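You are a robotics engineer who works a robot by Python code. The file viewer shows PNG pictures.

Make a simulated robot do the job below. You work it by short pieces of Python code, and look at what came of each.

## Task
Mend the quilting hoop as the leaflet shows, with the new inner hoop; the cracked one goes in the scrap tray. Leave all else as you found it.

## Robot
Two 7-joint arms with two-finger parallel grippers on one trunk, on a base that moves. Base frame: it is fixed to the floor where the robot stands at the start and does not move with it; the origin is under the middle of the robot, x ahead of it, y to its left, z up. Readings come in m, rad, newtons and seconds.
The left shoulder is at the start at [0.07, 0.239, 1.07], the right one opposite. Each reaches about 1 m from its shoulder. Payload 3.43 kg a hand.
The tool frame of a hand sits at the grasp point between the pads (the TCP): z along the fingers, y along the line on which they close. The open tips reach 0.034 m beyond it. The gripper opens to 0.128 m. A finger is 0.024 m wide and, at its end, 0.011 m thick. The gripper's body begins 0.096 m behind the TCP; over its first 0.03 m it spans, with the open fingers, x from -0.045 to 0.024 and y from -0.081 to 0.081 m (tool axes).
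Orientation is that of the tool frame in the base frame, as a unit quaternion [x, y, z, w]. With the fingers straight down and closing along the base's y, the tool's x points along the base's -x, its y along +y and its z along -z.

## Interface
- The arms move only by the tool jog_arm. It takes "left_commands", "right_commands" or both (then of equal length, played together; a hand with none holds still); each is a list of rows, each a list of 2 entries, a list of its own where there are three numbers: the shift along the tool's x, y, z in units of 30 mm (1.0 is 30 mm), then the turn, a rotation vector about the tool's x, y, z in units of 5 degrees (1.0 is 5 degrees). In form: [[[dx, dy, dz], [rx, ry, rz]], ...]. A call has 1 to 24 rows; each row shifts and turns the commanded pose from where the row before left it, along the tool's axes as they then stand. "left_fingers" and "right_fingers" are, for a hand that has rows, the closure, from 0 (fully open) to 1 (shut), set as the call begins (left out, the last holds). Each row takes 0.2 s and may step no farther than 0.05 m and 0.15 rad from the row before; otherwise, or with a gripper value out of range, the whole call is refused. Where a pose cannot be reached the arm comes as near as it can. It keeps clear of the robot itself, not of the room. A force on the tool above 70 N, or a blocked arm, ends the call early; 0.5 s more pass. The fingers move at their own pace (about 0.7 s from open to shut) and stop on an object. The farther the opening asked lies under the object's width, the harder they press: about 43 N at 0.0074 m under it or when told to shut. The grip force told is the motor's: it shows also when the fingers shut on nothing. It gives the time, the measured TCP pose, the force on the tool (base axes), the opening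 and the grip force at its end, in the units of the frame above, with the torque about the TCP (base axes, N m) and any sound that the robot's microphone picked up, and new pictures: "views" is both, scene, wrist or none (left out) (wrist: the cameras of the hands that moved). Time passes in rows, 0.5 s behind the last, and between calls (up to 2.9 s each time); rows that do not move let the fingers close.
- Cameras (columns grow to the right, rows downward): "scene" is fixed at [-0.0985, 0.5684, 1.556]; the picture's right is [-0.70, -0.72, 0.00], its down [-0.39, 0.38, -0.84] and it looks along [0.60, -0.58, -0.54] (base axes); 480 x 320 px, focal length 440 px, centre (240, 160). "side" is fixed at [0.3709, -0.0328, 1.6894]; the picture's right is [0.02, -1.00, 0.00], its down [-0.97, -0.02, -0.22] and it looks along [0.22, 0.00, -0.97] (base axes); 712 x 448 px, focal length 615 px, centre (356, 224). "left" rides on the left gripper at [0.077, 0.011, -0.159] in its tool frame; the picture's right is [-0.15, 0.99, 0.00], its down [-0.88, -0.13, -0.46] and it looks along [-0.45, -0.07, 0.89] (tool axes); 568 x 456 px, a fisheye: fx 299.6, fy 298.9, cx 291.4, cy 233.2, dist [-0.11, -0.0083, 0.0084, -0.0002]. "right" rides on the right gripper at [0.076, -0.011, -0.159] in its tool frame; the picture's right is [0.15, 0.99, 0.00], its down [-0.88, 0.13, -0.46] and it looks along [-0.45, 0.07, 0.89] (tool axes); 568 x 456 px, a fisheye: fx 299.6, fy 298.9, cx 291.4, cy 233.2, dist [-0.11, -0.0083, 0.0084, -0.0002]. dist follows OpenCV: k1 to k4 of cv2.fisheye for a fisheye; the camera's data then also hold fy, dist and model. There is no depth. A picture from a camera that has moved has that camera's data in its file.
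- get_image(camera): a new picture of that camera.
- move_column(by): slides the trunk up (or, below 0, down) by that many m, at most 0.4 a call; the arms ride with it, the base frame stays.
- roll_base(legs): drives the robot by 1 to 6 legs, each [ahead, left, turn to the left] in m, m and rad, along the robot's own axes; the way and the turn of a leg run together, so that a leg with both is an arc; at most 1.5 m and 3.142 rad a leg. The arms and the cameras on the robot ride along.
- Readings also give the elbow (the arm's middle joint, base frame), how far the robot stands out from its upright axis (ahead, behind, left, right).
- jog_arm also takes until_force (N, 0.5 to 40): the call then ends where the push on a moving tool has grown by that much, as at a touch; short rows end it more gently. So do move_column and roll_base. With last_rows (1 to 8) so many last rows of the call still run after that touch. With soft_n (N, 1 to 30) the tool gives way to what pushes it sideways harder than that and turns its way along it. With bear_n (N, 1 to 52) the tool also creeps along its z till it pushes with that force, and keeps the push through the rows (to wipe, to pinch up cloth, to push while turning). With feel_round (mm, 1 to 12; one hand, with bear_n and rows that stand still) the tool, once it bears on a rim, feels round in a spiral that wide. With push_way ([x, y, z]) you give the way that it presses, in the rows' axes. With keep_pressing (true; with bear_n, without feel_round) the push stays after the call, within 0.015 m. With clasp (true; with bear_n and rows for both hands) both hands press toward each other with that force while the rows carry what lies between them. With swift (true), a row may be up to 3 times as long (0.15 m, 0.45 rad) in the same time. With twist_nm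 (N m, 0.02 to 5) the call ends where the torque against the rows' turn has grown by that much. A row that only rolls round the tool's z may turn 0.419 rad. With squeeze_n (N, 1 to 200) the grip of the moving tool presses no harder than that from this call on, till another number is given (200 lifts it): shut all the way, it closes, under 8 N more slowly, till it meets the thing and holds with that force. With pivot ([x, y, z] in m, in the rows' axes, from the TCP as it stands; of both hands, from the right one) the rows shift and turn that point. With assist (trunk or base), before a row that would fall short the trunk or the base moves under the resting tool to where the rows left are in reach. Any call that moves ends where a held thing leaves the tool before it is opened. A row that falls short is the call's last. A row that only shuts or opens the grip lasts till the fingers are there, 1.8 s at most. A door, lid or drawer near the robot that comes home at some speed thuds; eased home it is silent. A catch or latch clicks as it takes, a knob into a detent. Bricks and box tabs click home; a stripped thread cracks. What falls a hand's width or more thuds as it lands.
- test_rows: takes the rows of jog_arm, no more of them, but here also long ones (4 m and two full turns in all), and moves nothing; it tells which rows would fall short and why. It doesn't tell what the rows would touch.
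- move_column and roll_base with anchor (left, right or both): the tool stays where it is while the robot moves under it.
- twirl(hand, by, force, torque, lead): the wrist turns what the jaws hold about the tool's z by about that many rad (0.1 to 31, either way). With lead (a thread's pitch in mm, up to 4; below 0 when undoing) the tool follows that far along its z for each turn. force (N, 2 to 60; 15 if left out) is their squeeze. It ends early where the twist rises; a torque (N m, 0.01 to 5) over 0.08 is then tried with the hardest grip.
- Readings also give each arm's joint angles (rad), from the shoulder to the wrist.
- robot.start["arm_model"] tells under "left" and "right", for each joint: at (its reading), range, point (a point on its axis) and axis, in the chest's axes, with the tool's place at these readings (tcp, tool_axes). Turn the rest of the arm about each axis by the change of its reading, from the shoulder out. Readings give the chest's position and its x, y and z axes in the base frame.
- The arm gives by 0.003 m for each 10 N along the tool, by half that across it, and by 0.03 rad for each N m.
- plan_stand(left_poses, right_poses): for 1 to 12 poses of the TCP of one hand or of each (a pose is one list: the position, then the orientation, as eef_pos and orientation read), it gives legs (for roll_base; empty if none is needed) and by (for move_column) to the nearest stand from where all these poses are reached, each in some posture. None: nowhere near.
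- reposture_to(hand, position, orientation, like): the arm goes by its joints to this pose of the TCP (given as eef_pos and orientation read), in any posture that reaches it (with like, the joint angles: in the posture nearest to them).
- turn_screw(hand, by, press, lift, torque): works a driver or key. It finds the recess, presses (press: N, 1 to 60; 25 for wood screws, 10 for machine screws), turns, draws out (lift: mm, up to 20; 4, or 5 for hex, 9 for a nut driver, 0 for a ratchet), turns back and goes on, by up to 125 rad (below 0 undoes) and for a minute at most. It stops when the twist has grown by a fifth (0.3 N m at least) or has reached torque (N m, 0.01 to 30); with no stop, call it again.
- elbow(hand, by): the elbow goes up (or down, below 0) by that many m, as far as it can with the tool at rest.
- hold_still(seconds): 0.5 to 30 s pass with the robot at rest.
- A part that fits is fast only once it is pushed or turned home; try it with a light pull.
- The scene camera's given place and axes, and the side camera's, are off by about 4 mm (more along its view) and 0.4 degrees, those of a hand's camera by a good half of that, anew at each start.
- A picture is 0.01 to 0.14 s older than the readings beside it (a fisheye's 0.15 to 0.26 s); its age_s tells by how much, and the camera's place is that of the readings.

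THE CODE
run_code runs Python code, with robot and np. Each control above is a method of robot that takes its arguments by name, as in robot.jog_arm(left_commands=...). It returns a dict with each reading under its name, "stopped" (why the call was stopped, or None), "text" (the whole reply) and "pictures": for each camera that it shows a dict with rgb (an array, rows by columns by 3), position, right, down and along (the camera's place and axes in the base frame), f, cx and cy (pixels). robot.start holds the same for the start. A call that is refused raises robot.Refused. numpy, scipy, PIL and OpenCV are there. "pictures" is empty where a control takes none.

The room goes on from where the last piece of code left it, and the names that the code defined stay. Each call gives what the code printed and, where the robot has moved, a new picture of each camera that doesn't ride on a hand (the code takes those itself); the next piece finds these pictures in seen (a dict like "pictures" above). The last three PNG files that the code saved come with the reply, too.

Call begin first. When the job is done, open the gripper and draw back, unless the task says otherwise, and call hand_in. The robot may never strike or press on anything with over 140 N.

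Request:
begin()

```text
The code runs in /workdir/runs/start0.
time_s: 0.0
left_eef_pos: [0.5035, 0.1395, 1.0283]
left_orientation: [0.0, 1.0, 0.0, -0.001]
left_force: [-0.3, -0.1, 0.4]
left_ft_torque: [-0.01, 0.02, 0.0]
left_gripper_width: 0.128
left_gripper_force: 0.0
left_joint angles: [1.775, 0.592, -1.271, 1.974, -1.241, 1.874, -1.681]
left_elbow: [0.4363, 0.452, 1.1547]
right_eef_pos: [0.4797, -0.388, 1.0521]
right_orientation: [0.0, 1.0, 0.001, 0.0]
right_force: [-0.2, 0.1, -0.5]
right_ft_torque: [-0.01, -0.02, -0.02]
right_gripper_width: 0.1278
right_gripper_force: 0.0
right_joint angles: [-0.34, 2.239, 0.522, 1.967, -0.956, 1.415, -2.505]
right_elbow: [0.189, -0.5626, 1.3228]
trunk travel left (down, up): [-0.55, 0.39]
robot x, y, heading: [0.0006, 0.0004, -0.002]
stands out: [0.548, 0.299, 0.528, 0.655]
chest position: [0.0033, -0.0018, 1.0698]
chest axes: [[1.0, 0.0, -0.0035], [0.0, 1.0, 0.0008], [0.0035, -0.0008, 1.0]]
at 0 s; pictures: scene, side
```

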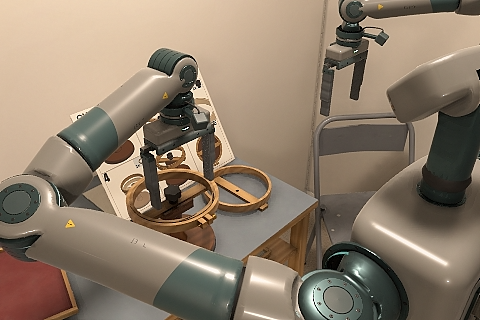

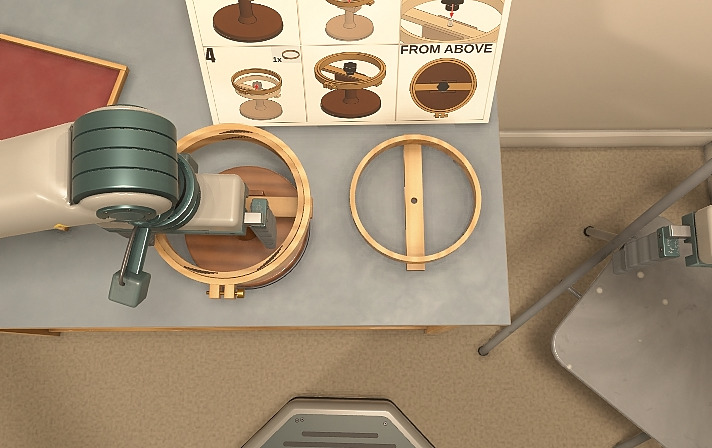

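```python
from PIL import Image
import cv2
def save(p,name,scale=1):
    im=Image.fromarray(p['rgb'])
    if scale!=1: im=im.resize((int(im.width*scale),int(im.height*scale)),Image.LANCZOS)
    im.save(name)
print(robot.start.keys())
print(robot.start['arm_model'])
l=robot.get_image(camera='left'); r=robot.get_image(camera='right')
print(l.keys(), l['text'])
print({k:v for k,v in l['pictures']['left'].items() if k!='rgb'})
save(l['pictures']['left'],'l.png',2); save(r['pictures']['right'],'r.png',2)
save(robot.start['pictures']['side'],'s.png',2)
```

```text
dict_keys(['stopped', 'text', 'time_s', 'left_eef_pos', 'left_orientation', 'left_force', 'left_ft_torque', 'left_gripper_width', 'left_gripper_force', 'left_joint angles', 'left_elbow', 'right_eef_pos', 'right_orientation', 'right_force', 'right_ft_torque', 'right_gripper_width', 'right_gripper_force', 'right_joint angles', 'right_elbow', 'trunk travel left (down, up)', 'robot x, y, heading', 'stands out', 'chest position', 'chest axes', 'pictures', 'arm_model'])
{'left': {'at': [1.7757, 0.59132, -1.2706, 1.97397, -1.24093, 1.87466, -1.68162], 'range': [[-1.15192, 2.96706], [-0.40143, 2.56563], [-2.56563, 2.56563], [0.03491, 2.51327], [-2.86234, 2.86234], [-2.00713, 2.00713], [-3.00197, 3.00197]], 'point': [[0.0663, 0.1641, 0.0005], [0.0663, 0.2403, 0.0004], [0.1707, 0.3119, 0.0224], [0.4292, 0.4533, 0.0868], [0.4707, 0.3578, 0.1295], [0.4946, 0.1408, 0.1984], [0.4949, 0.1407, 0.1434]], 'axis': [[0.0, -1.0, 0.0008], [-0.2068, 0.0008, 0.9784], [-0.8122, -0.5576, -0.1713], [0.3589, -0.2462, -0.9003], [-0.1043, 0.948, -0.3008], [0.9938, 0.1112, 0.0059], [-0.0061, 0.001, 1.0]], 'slides': [False, False, False, False, False, False, False], 'tcp': [0.496, 0.1406, -0.0376], 'tool_axes': [[-1.0, -0.0007, -0.0061], [-0.0007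, 1.0, -0.001], [0.0061, -0.001, -1.0]]}, 'right': {'at': [-0.34016, 2.23961, 0.52238, 1.96664, -0.95696, 1.41529, -2.50402], 'range': [[-1.15192, 2.96706], [-0.40143, 2.56563], [-2.56563, 2.56563], [0.03491, 2.51327], [-2.86234, 2.86234], [-2.00713, 2.00713], [-3.00197, 3.00197]], 'point': [[0.0663, -0.1625, 0.0007], [0.0663, -0.2386, 0.0008], [0.0926, -0.3394, 0.0761], [0.1849, -0.5644, 0.2544], [0.2886, -0.5208, 0.2571], [0.4706, -0.3863, 0.2229], [0.471, -0.3862, 0.1679]], 'axis': [[0.0, -1.0, 0.0008], [-0.9439, 0.0003, 0.3303], [0.2048, -0.7842, 0.5858], [-0.2464, 0.5379, 0.8062], [0.7951, 0.5879, -0.1493], [-0.595, 0.8037, -0.0036], [0.0068, 0.0005, -1.0]], 'slides': [False, False, False, False, False, False, False], 'tcp': [0.4722, -0.3862, -0.0131], 'tool_axes': [[-1.0, 0.0003, -0.0068], [0.0003, 1.0, 0.0006], [0.0068, 0.0005, -1.0]]}}
dict_keys(['stopped', 'text', 'taken', 'pictures']) taken
{'position': array([0.4268, 0.1503, 1.1881]), 'right': array([ 1.447e-01,  9.895e-01, -1.000e-04]), 'down': array([ 0.8813, -0.1288,  0.4547]), 'along': array([ 0.4499, -0.0658, -0.8907]), 'f': 299.6, 'cx': 291.4, 'cy': 233.2, 'fy': 298.9, 'dist': array([-0.11  , -0.0083,  0.0084, -0.0002]), 'model': 'fisheye', 'age_s': 0.185}
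at 0 s; pictures: l.png, r.png, s.png
```

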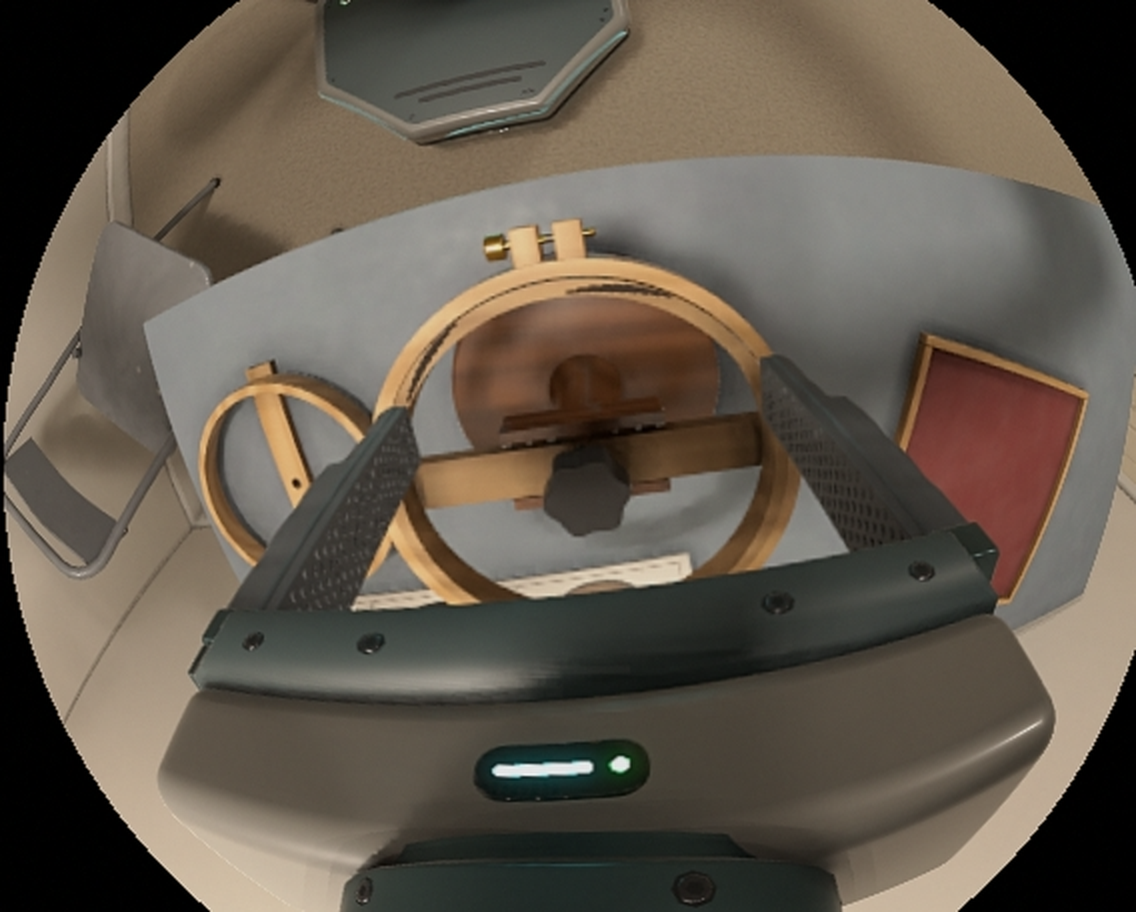

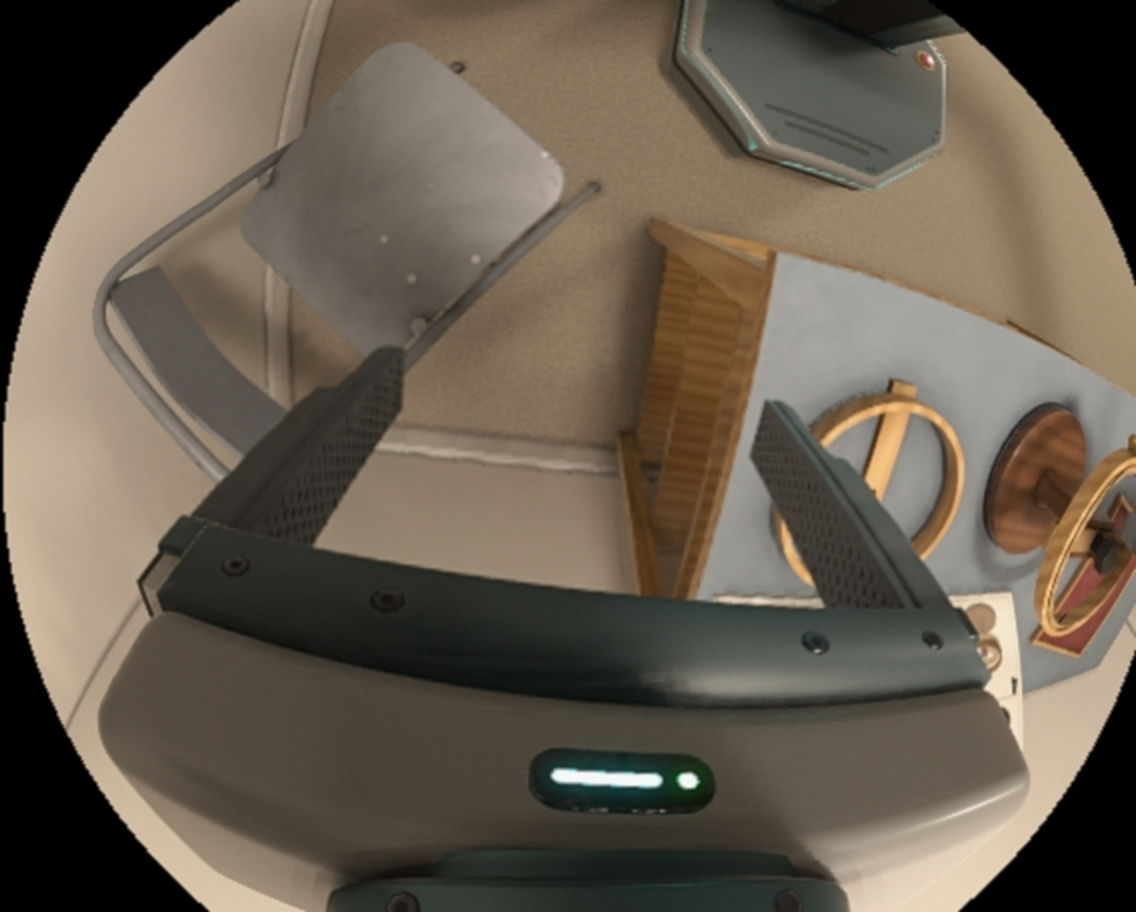

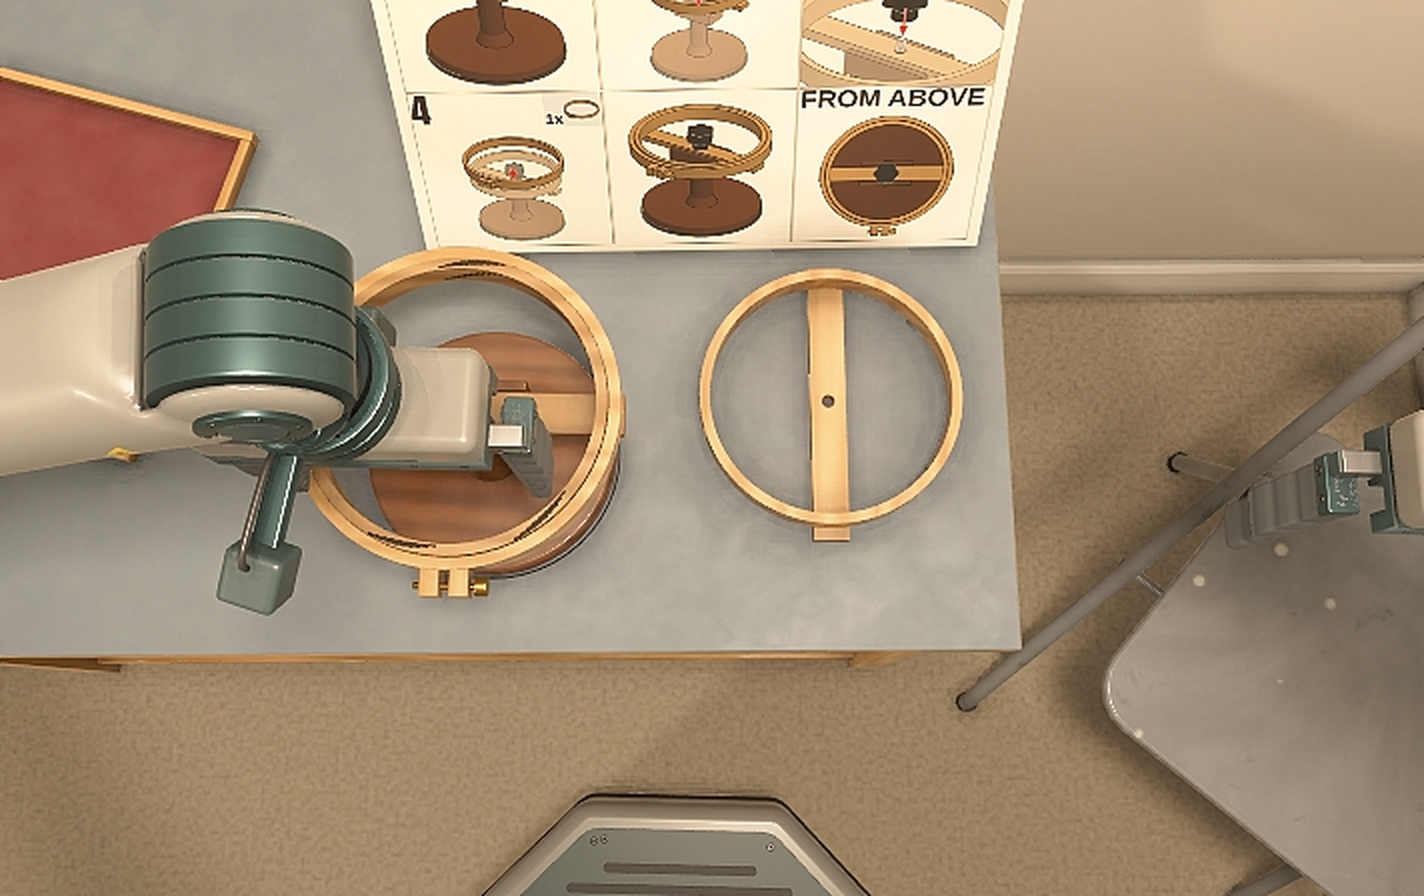

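```python
from scipy.spatial.transform import Rotation as Rot
np.set_printoptions(precision=4,suppress=True,linewidth=150)
def ray(p,u,v):
    if p.get('model')=='fisheye':
        K=np.array([[p['f'],0,p['cx']],[0,p['fy'],p['cy']],[0,0,1.]])
        x=(u-p['cx'])/p['f']; y=(v-p['cy'])/p['fy']; td=np.hypot(x,y); k=p['dist']; t=td
        for i in range(30):
            f=t*(1+k[0]*t**2+k[1]*t**4+k[2]*t**6+k[3]*t**8)-td
            df=1+3*k[0]*t**2+5*k[1]*t**4+7*k[2]*t**6+9*k[3]*t**8
            t-=f/df
        d=np.array([np.sin(t)*x/max(td,1e-9),np.sin(t)*y/max(td,1e-9),np.cos(t)])
    else:
        d=np.array([(u-p['cx'])/p['f'],(v-p['cy'])/p['f'],1.])
    d=d[0]*np.array(p['right'])+d[1]*np.array(p['down'])+d[2]*np.array(p['along'])
    return np.array(p['position']),d/np.linalg.norm(d)
def proj(p,X):
    X=np.atleast_2d(X)-np.array(p['position'])
    x=X@np.array(p['right']);y=X@np.array(p['down']);z=X@np.array(p['along'])
    if p.get('model')=='fisheye':
        r=np.hypot(x,y);t=np.arctan2(r,z);k=p['dist']
        td=t*(1+k[0]*t**2+k[1]*t**4+k[2]*t**6+k[3]*t**8)
        return np.stack([p['cx']+p['f']*td*x/np.maximum(r,1e-9),p['cy']+p['fy']*td*y/np.maximum(r,1e-9)],1)
    return np.stack([p['cx']+p['f']*x/z,p['cy']+p['f']*y/z],1)
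def tri(*obs):
    A=np.zeros((3,3));b=np.zeros(3);rs=[]
    for p,u,v in obs:
        o,d=ray(p,u,v);M=np.eye(3)-np.outer(d,d);A+=M;b+=M@o;rs.append((o,M))
    X=np.linalg.solve(A,b)
    return X,[round(float(np.linalg.norm(M@(X-o))),4) for o,M in rs]
def onz(p,u,v,z):
    o,d=ray(p,u,v);return o+d*(z-o[2])/d[2]
L0=l['pictures']['left'];R0=r['pictures']['right'];S0=robot.start['pictures']['side'];C0=robot.start['pictures']['scene']
print({k:v for k,v in S0.items() if k!='rgb'})
print('hole',tri((S0,414,200.5),(L0,148,241.5)))
print('table corner',tri((S0,510,324),(L0,72,161),(R0,388,126),(C0,318,200)))
print('screw head',tri((S0,241,294),(L0,247,124)))
print('tray corner',tri((S0,128,66),(L0,500,300)))
print('leaflet br',tri((S0,488,122),(C0,235,160)))
print('knob',tri((L0,293,247),(C0,173,188),(R0,553,277)))
```

```text
{'position': array([ 0.3709, -0.0328,  1.6894]), 'right': array([ 0.0221, -0.9998,  0.    ]), 'down': array([-0.9748, -0.0216, -0.222 ]), 'along': array([ 0.222 ,  0.0049, -0.975 ]), 'f': 615.4, 'cx': 356.0, 'cy': 224.0, 'age_s': 0.11}
hole (array([ 0.6078, -0.1153,  0.7995]), [0.0037, 0.0037])
table corner (array([ 0.4284, -0.2512,  0.8   ]), [0.0033, 0.0075, 0.0097, 0.0113])
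screw head (array([0.4484, 0.1096, 0.9382]), [0.0029, 0.0029])
tray corner (array([0.6474, 0.2762, 1.0424]), [0.0645, 0.0645])
leaflet br (array([ 0.738 , -0.2245,  0.8082]), [0.003, 0.003])
knob (array([0.5585, 0.1302, 0.9639]), [0.0052, 0.0137, 0.0099])
at 0 s; pictures: none, as the robot has not moved
```

```python
ST=dict(robot.start)
def upd(r):
    for k,v in r.items():
        if k not in('pictures',): ST[k]=v
    return r
def pose(h):
    return np.array(ST[h+'_eef_pos'],float),Rot.from_quat(ST[h+'_orientation'])
def Rdown(yaw_deg=0,pitch_deg=0,roll_deg=0):
    # yaw about base z; pitch>0 tilts fingers toward the (yawed) +x ; 
    return Rot.from_euler('z',yaw_deg,degrees=True)*Rot.from_euler('y',-pitch_deg,degrees=True)*Rot.from_euler('x',roll_deg,degrees=True)*Rot.from_quat([0,1,0,0])
def mkrows(p0,R0,p1,R1,step=0.02,astep=0.08,n=None):
    rv=(R0.inv()*R1).as_rotvec()
    if n is None: n=max(1,int(np.ceil(max(np.linalg.norm(p1-p0)/step,np.linalg.norm(rv)/astep))))
    rows=[];R=R0
    for i in range(n):
        d=R.inv().apply((p1-p0)/n)
        rows.append([list(map(float,d/0.03)),list(map(float,np.degrees(rv/n)/5))])
        R=R*Rot.from_rotvec(rv/n)
    return rows
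Z=[[0,0,0],[0,0,0]]
def show(r,h):
    p,R=pose(h)
    print(h,'t',r['time_s'],'p',p,'z',R.apply([0,0,1]).round(3),'y',R.apply([0,1,0]).round(3),'F',r[h+'_force'],'T',r[h+'_ft_torque'],'w',r[h+'_gripper_width'],'g',r[h+'_gripper_force'],'STOP:' ,r['stopped'])
    for ln in r['text'].split('\n'):
        if not any(ln.startswith(k) for k in ('left_','right_','time_s','trunk','robot x','stands','chest')): print('   >',ln)
def jog(h,rows,fingers=None,quiet=False,**kw):
    for i in range(0,len(rows),24):
        a={h+'_commands':rows[i:i+24]}
        if fingers is not None: a[h+'_fingers']=fingers
        r=upd(robot.jog_arm(**a,**kw))
        if r['stopped']: break
    if not quiet or r['stopped']: show(r,h)
    return r
def goto(h,p1=None,R1=None,step=0.02,astep=0.08,fingers=None,quiet=False,**kw):
    p0,R0=pose(h)
    p1=p0 if p1 is None else np.array(p1,float); R1=R0 if R1 is None else R1
    return jog(h,mkrows(p0,R0,p1,R1,step,astep),fingers,quiet,**kw)
def rel(h,d,step=0.02,fingers=None,quiet=False,**kw):
    p0,R0=pose(h)
    return jog(h,mkrows(p0,R0,p0+np.array(d,float),R0,step),fingers,quiet,**kw)
def test(h,p1,R1):
    p0,R0=pose(h)
    rows=mkrows(p0,R0,np.array(p1,float),R1,n=10)
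    print(robot.test_rows(**{h+'_commands':rows})['text'])
def pic(c,name=None,scale=2):
    p=robot.get_image(camera=c)['pictures'][c]
    if name: save(p,name,scale)
    return p
def crop(p,name,u0,v0,u1,v1,scale=4):
    im=Image.fromarray(p['rgb']).crop((u0,v0,u1,v1)); im=im.resize((int(im.width*scale),int(im.height*scale)),Image.BICUBIC); im.save(name)
rel('left',[0,0,0.08])
goto('left',[0.45,0.38,1.12],Rdown(0))
print(ST['left_joint angles'],ST['left_elbow'])
test('right',[0.55,-0.10,1.12],Rdown(10,65))
```

```text
left t 2.3 p [0.5034 0.1407 1.1087] z [-0.002  0.002 -1.   ] y [0.    1.    0.002] F [-1.0, 0.1, -1.1] T [0.01, 0.01, 0.0] w 0.128 g 0.1 STOP: None
   > left joints allow a turn about the tool's z of: [1.222, -5.411]
left t 6.1 p [0.4481 0.3801 1.1206] z [-0.002  0.    -1.   ] y [0. 1. 0.] F [-0.1, 0.0, 0.0] T [-0.01, 0.01, 0.01] w 0.128 g 0.1 STOP: None
   > left joints allow a turn about the tool's z of: [0.698, -5.411]
[2.367, 1.096, -1.754, 1.936, -1.031, 1.927, -2.236] [0.2326, 0.6057, 1.2223]
every row is in reach
at 6 s; pictures: scene, side
```

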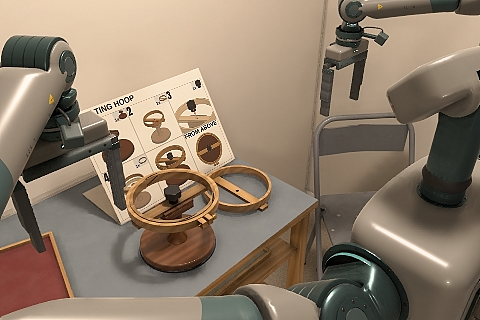

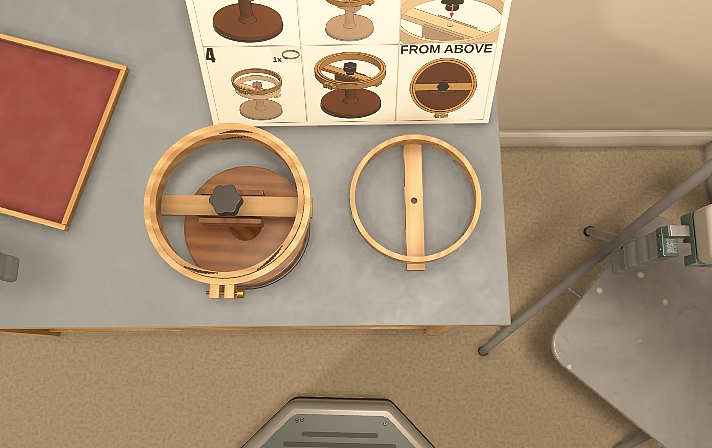

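```python
S1=seen['side'];C1=seen['scene']
crop(S1,'s.png',130,110,500,310,4)
goto('right',[0.52,-0.30,1.12],Rdown(0,20))
goto('right',[0.64,-0.06,1.09],Rdown(0,65))
R1=pic('right','r.png',2.5)
```

```text
right t 8.7 p [ 0.5198 -0.3004  1.1216] z [ 0.337 -0.005 -0.941] y [ 0.005  1.    -0.003] F [-0.4, 0.9, 0.1] T [-0.01, -0.01, 0.04] w 0.1278 g 0.2 STOP: None
   > right joints allow a turn about the tool's z of: [5.411, -0.873]
right t 11.9 p [ 0.6127 -0.1084  1.0953] z [ 0.827  0.001 -0.562] y [-0.004  1.    -0.005] F [-0.5, -0.6, -0.2] T [-0.01, -0.01, 0.01] w 0.1278 g 0.2 STOP: None
   > right hand out of reach, approached as far as the arm can: row 12 (row 12: joint 2 at its end (1 is at the shoulder); short by 0.019 m and 0.052 rad)
   > right joints allow a turn about the tool's z of: [4.363, -1.396]
at 12 s; pictures: scene, side, s.png, r.png
```

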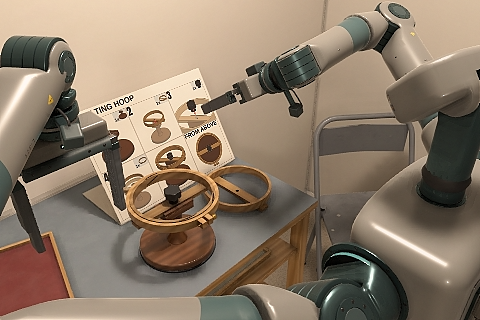

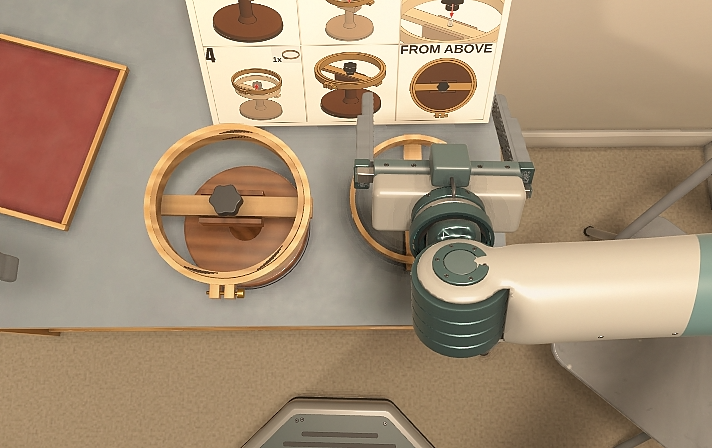

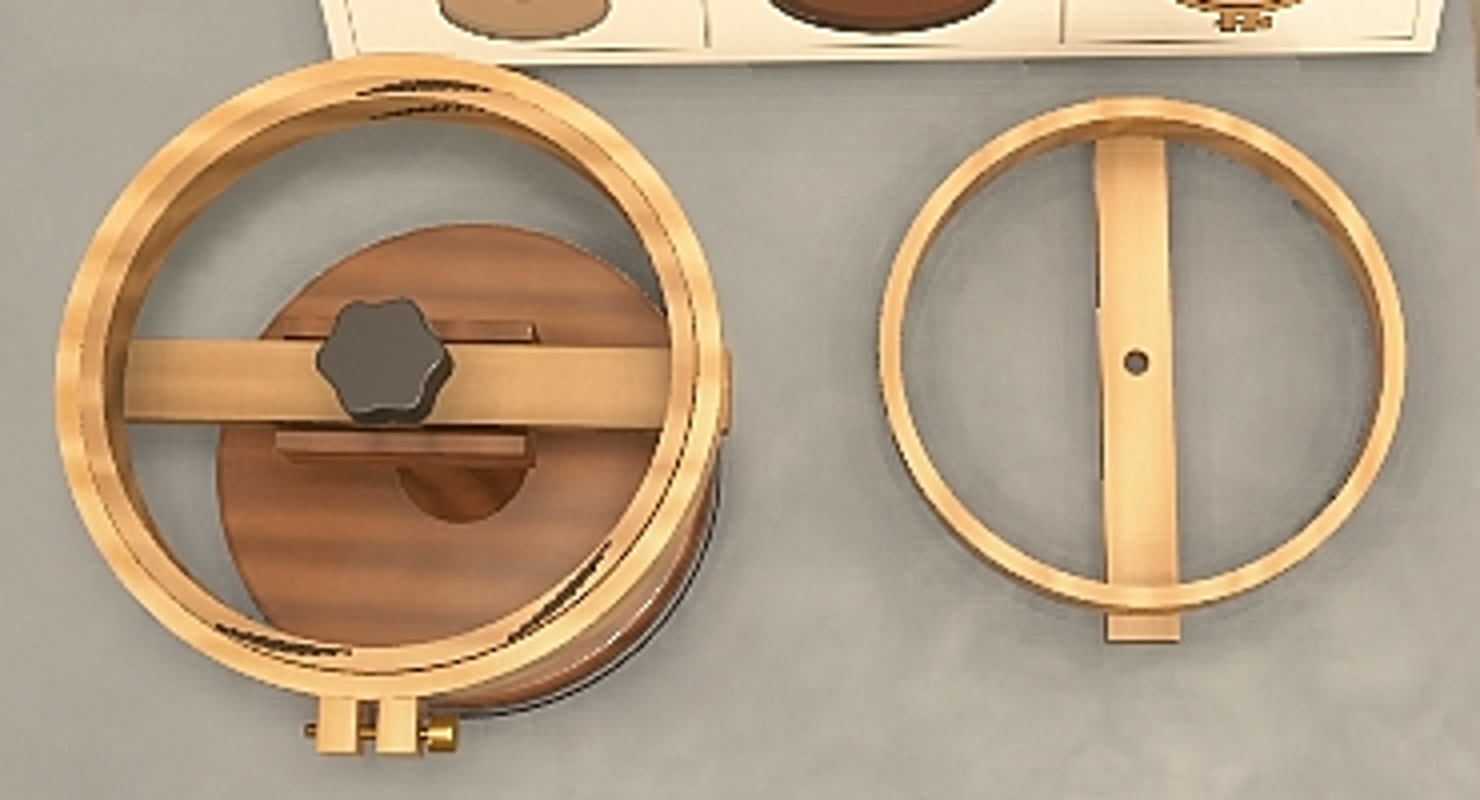

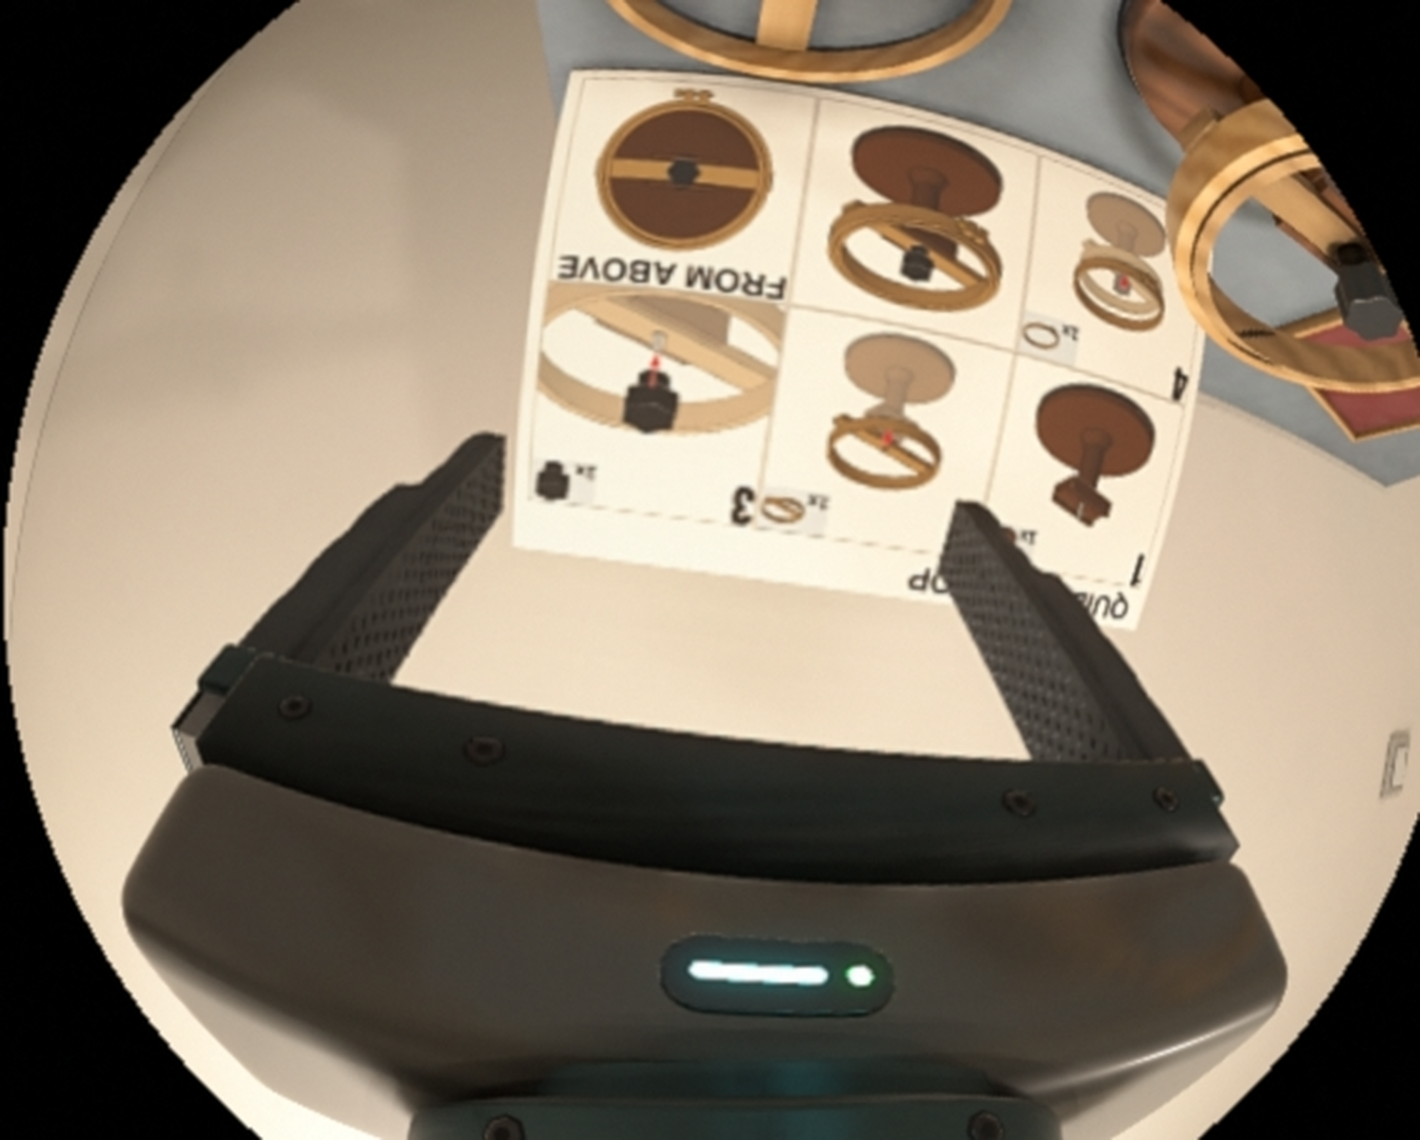

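```python
def virt(p,target,name=None,fov=40,size=(1200,900),up=(0,0,1)):
    o=np.array(p['position']);a=np.array(target,float)-o;a/=np.linalg.norm(a)
    rt=np.cross(a,up);rt/=np.linalg.norm(rt);dn=np.cross(a,rt)
    W,H=size;f=W/2/np.tan(np.radians(fov/2))
    uu,vv=np.meshgrid(np.arange(W),np.arange(H))
    D=a+((uu-W/2)/f)[...,None]*rt+((vv-H/2)/f)[...,None]*dn
    m=proj(p,o+D.reshape(-1,3)).reshape(H,W,2).astype(np.float32)
    im=cv2.remap(p['rgb'],m[...,0],m[...,1],cv2.INTER_CUBIC)
    if name: Image.fromarray(im).save(name)
    return dict(rgb=im,position=o,right=rt,down=dn,along=a,f=f,cx=W/2,cy=H/2)
virt(R1,[0.79,-0.05,0.93],'r.png',fov=65,size=(1400,1100))
crop(S1,'s.png',190,0,520,130,4.5)
print(ST['right_joint angles'],ST['right_elbow'])
```

```text
[-1.107, 2.56, 1.532, 2.244, -2.105, 1.587, -1.482] [0.4078, -0.448, 1.2408]
at 12 s; pictures: r.png, s.png
```

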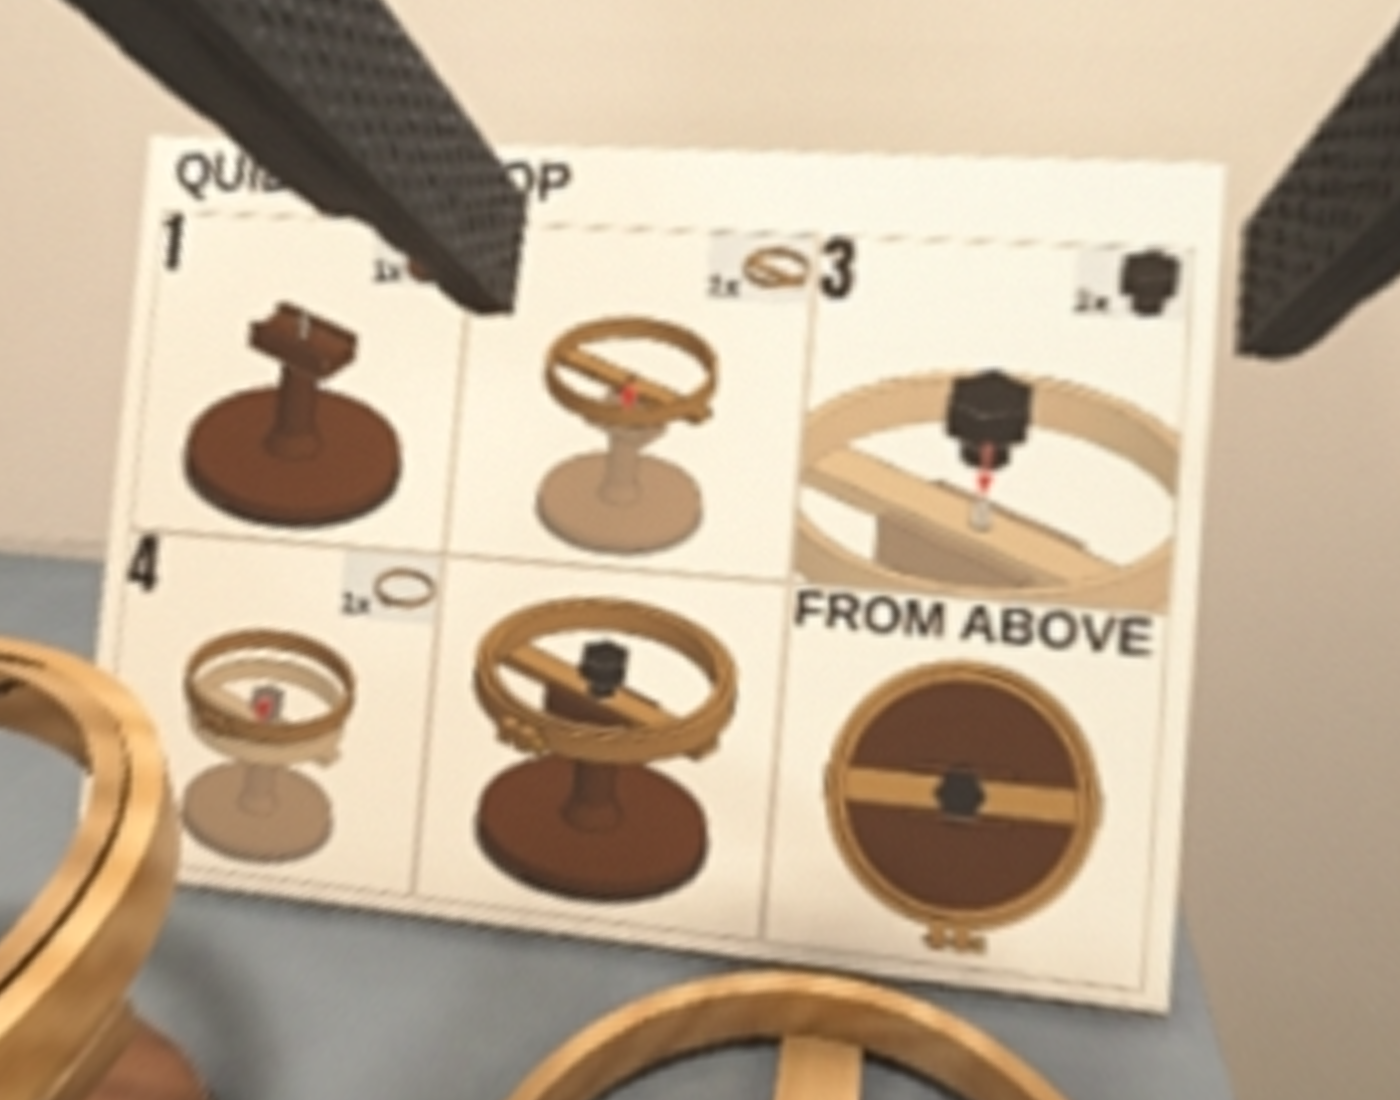

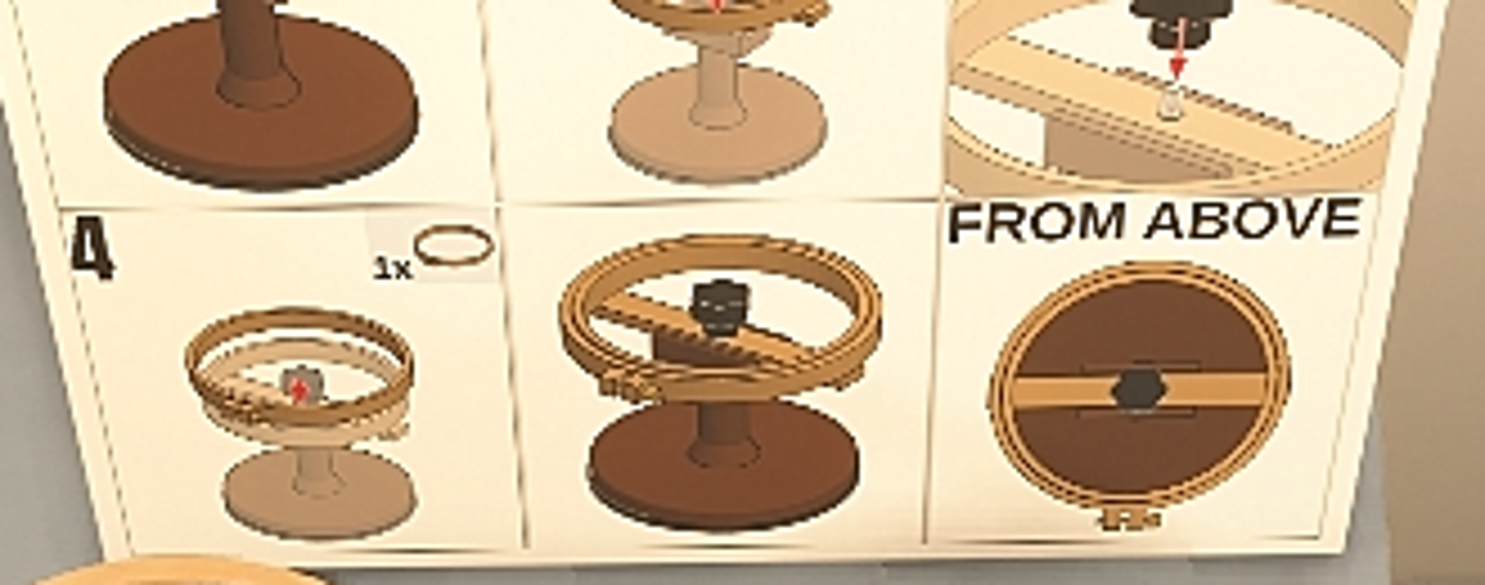

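```python
goto('right',[0.55,-0.22,1.10],Rdown(0,30))
R2=pic('right')
goto('left',[0.56,0.38,1.12],Rdown(0,30))
L2=pic('left','l.png',2.5)
def topmap(p,z,name=None,xr=(0.35,1.05),yr=(-0.35,0.85),res=0.001,grid=0.1):
    xs=np.arange(xr[1],xr[0],-res);ys=np.arange(yr[1],yr[0],-res)
    YY,XX=np.meshgrid(ys,xs)
    m=proj(p,np.stack([XX.ravel(),YY.ravel(),np.full(XX.size,z)],1)).reshape(*XX.shape,2).astype(np.float32)
    im=cv2.remap(p['rgb'],m[...,0],m[...,1],cv2.INTER_CUBIC).copy()
    if grid:
        for x in np.arange(np.ceil(xr[0]/grid)*grid,xr[1],grid):
            v=int(round((xr[1]-x)/res));cv2.line(im,(0,v),(im.shape[1],v),(0,255,255),1);cv2.putText(im,'%.2f'%x,(2,v-2),0,0.45,(0,0,255),1)
        for y in np.arange(np.ceil(yr[0]/grid)*grid,yr[1],grid):
            u=int(round((yr[1]-y)/res));cv2.line(im,(u,0),(u,im.shape[0]),(0,255,255),1);cv2.putText(im,'%.2f'%y,(u+2,12),0,0.45,(0,0,255),1)
    if name: Image.fromarray(im).save(name)
    return im
topmap(L2,0.795,'m.png');topmap(S1,0.795,'s.png');
```

```text
right t 13.9 p [ 0.5499 -0.2196  1.0999] z [ 0.502  0.008 -0.865] y [-0.002  1.     0.008] F [0.7, 0.1, -0.6] T [-0.02, -0.02, 0.01] w 0.1278 g 0.1 STOP: None
   > right joints allow a turn about the tool's z of: [4.887, -1.047]
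left t 15.8 p [0.5608 0.3789 1.1179] z [ 0.497 -0.005 -0.868] y [-0.     1.    -0.006] F [0.0, 0.2, 0.2] T [0.0, -0.04, -0.03] w 0.128 g 0.1 STOP: None
   > left joints allow a turn about the tool's z of: [0.698, -5.236]
at 16 s; pictures: scene, side, l.png, m.png, s.png
```

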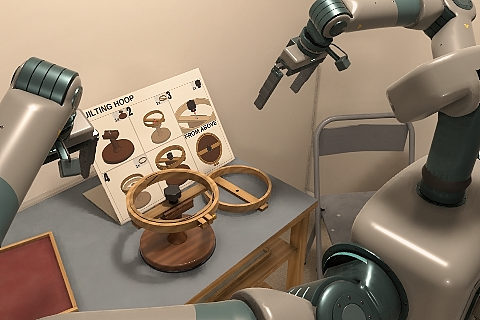

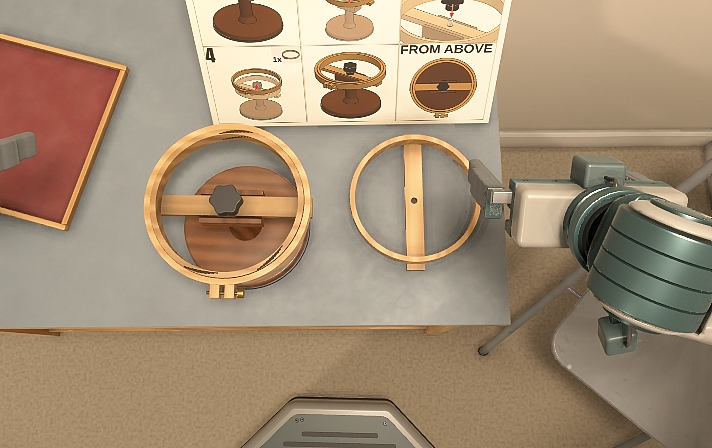

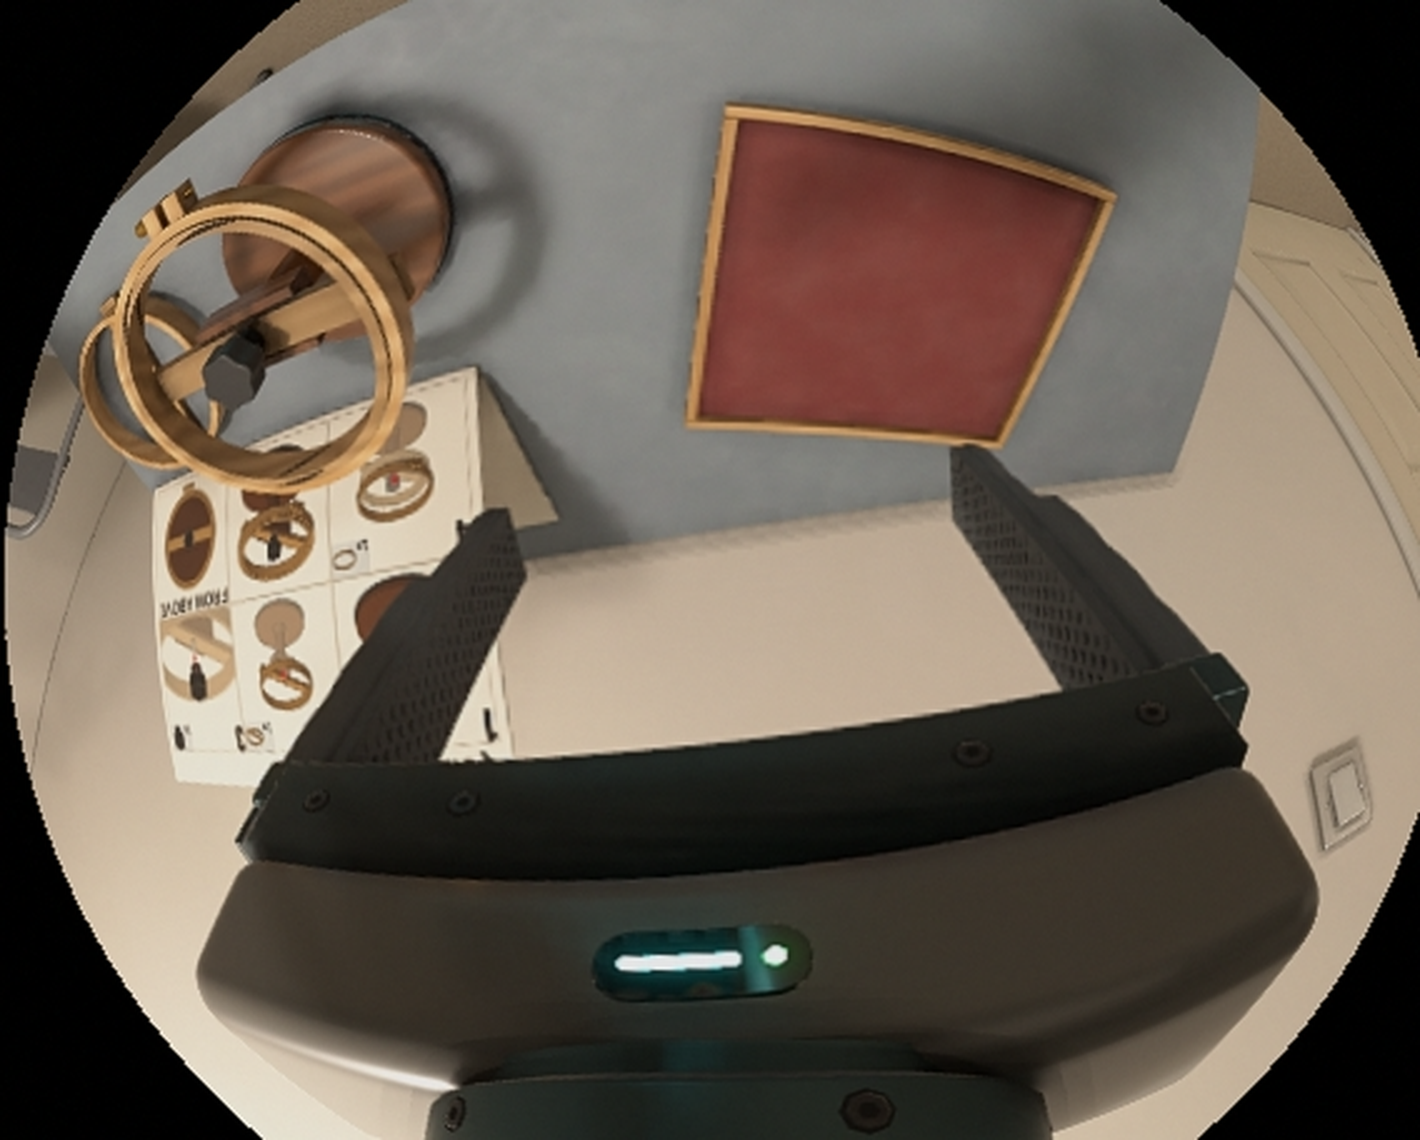

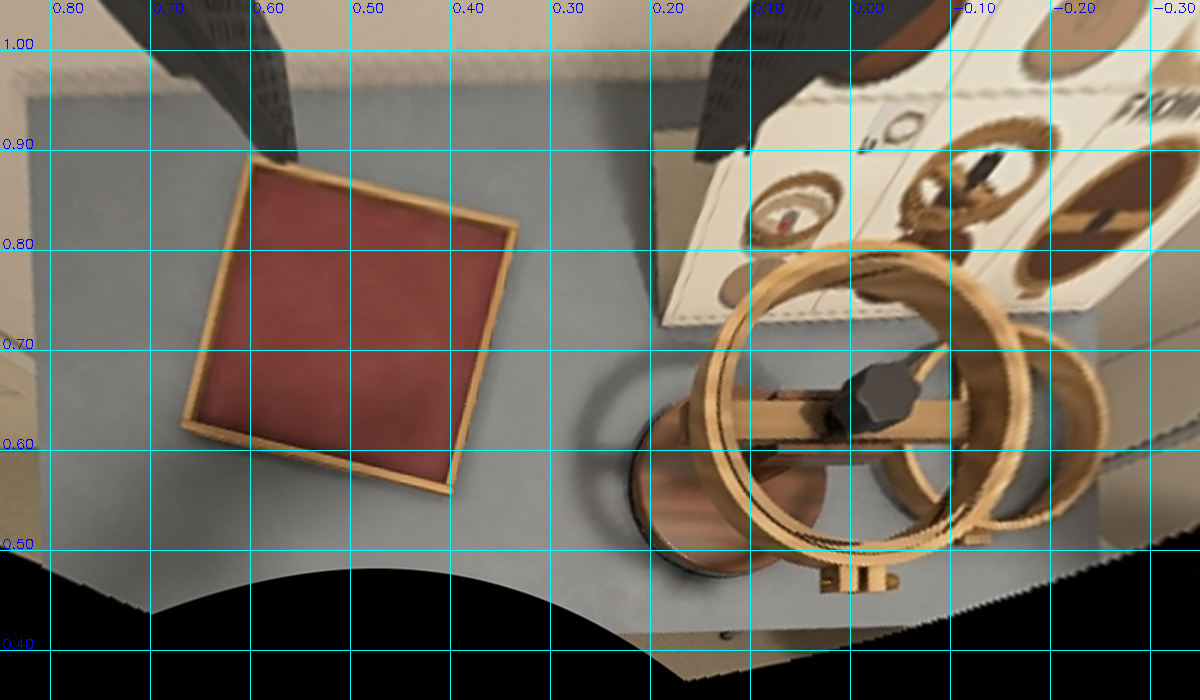

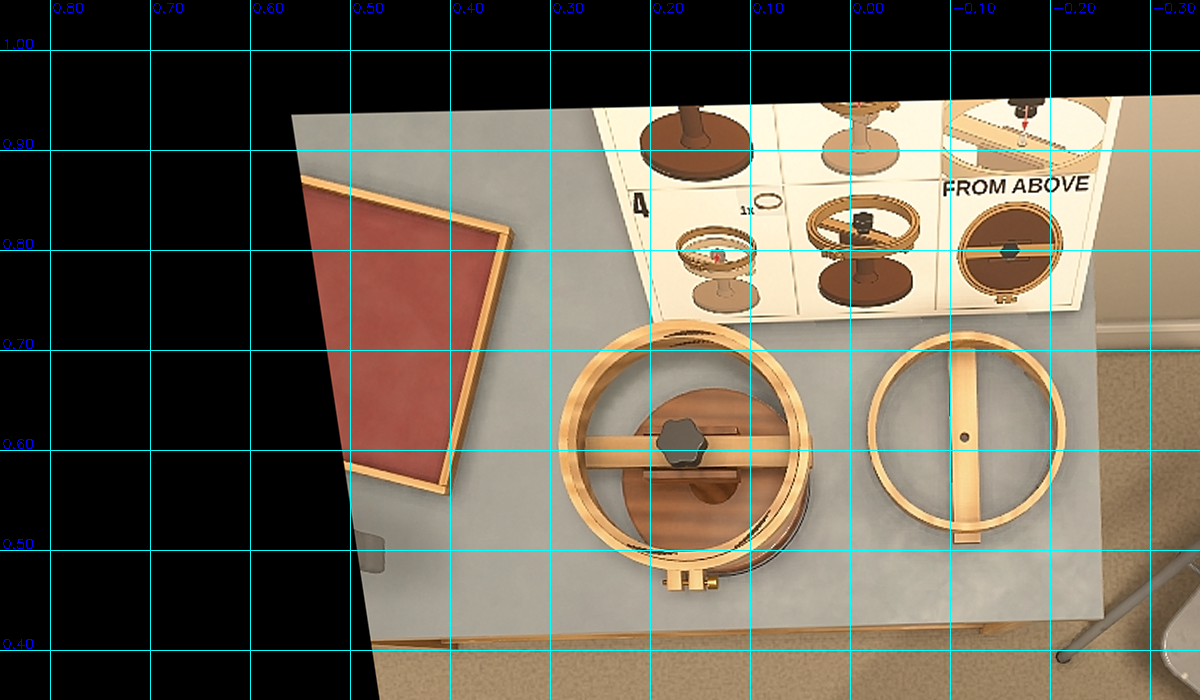

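```python
goto('right',[0.50,-0.30,1.12],Rdown(0,0))
test('left',[0.47,0.26,1.03],Rdown(-70,55))
goto('left',[0.47,0.30,1.07],Rdown(-70,45))
goto('left',[0.47,0.25,1.03],Rdown(-70,55))
L3=pic('left','l.png',2.5)
virt(L3,[0.49,0.135,0.93],'v.png',fov=45)
print(ST['left_joint angles'],ST['left_elbow'])
```

```text
right t 17.8 p [ 0.5015 -0.2995  1.1233] z [-0.002  0.004 -1.   ] y [-0.002  1.     0.004] F [-0.2, -0.3, -0.4] T [-0.01, -0.01, 0.0] w 0.1278 g 0.0 STOP: None
   > right joints allow a turn about the tool's z of: [5.585, -0.873]
left hand would fall short: row 9, 10 (row 9: joint 6, 7 at its end (1 is at the shoulder); short by 0.014 m and 0.105 rad; another posture of the arm reaches the last pose; with assist the robot looks for a place from which the rows are in reach)
left t 22.2 p [0.4853 0.3136 1.0799] z [ 0.355 -0.576 -0.736] y [ 0.836  0.548 -0.025] F [0.5, -0.6, 0.5] T [0.0, 0.0, 0.01] w 0.128 g 0.0 STOP: None
   > left hand out of reach, approached as far as the arm can: row 14 (row 14: joint 6, 7 at its end (1 is at the shoulder); short by 0.007 m and 0.07 rad)
   > left joints allow a turn about the tool's z of: [0.0, -6.109]
left t 22.8 p [0.483  0.3062 1.0761] z [ 0.351 -0.594 -0.724] y [ 0.845  0.535 -0.029] F [-0.4, 0.2, -0.6] T [0.02, -0.01, 0.04] w 0.128 g 0.1 STOP: None
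   > left hand out of reach, approached as far as the arm can: row 1 (row 1: joint 6, 7 at its end (1 is at the shoulder); short by 0.007 m and 0.035 rad)
   > left joints allow a turn about the tool's z of: [0.0, -6.109]
[0.983, 0.792, 0.068, 2.159, -1.34, 2.009, -3.0] [0.3353, 0.5455, 0.9299]
at 23 s; pictures: scene, side, l.png, v.png
```

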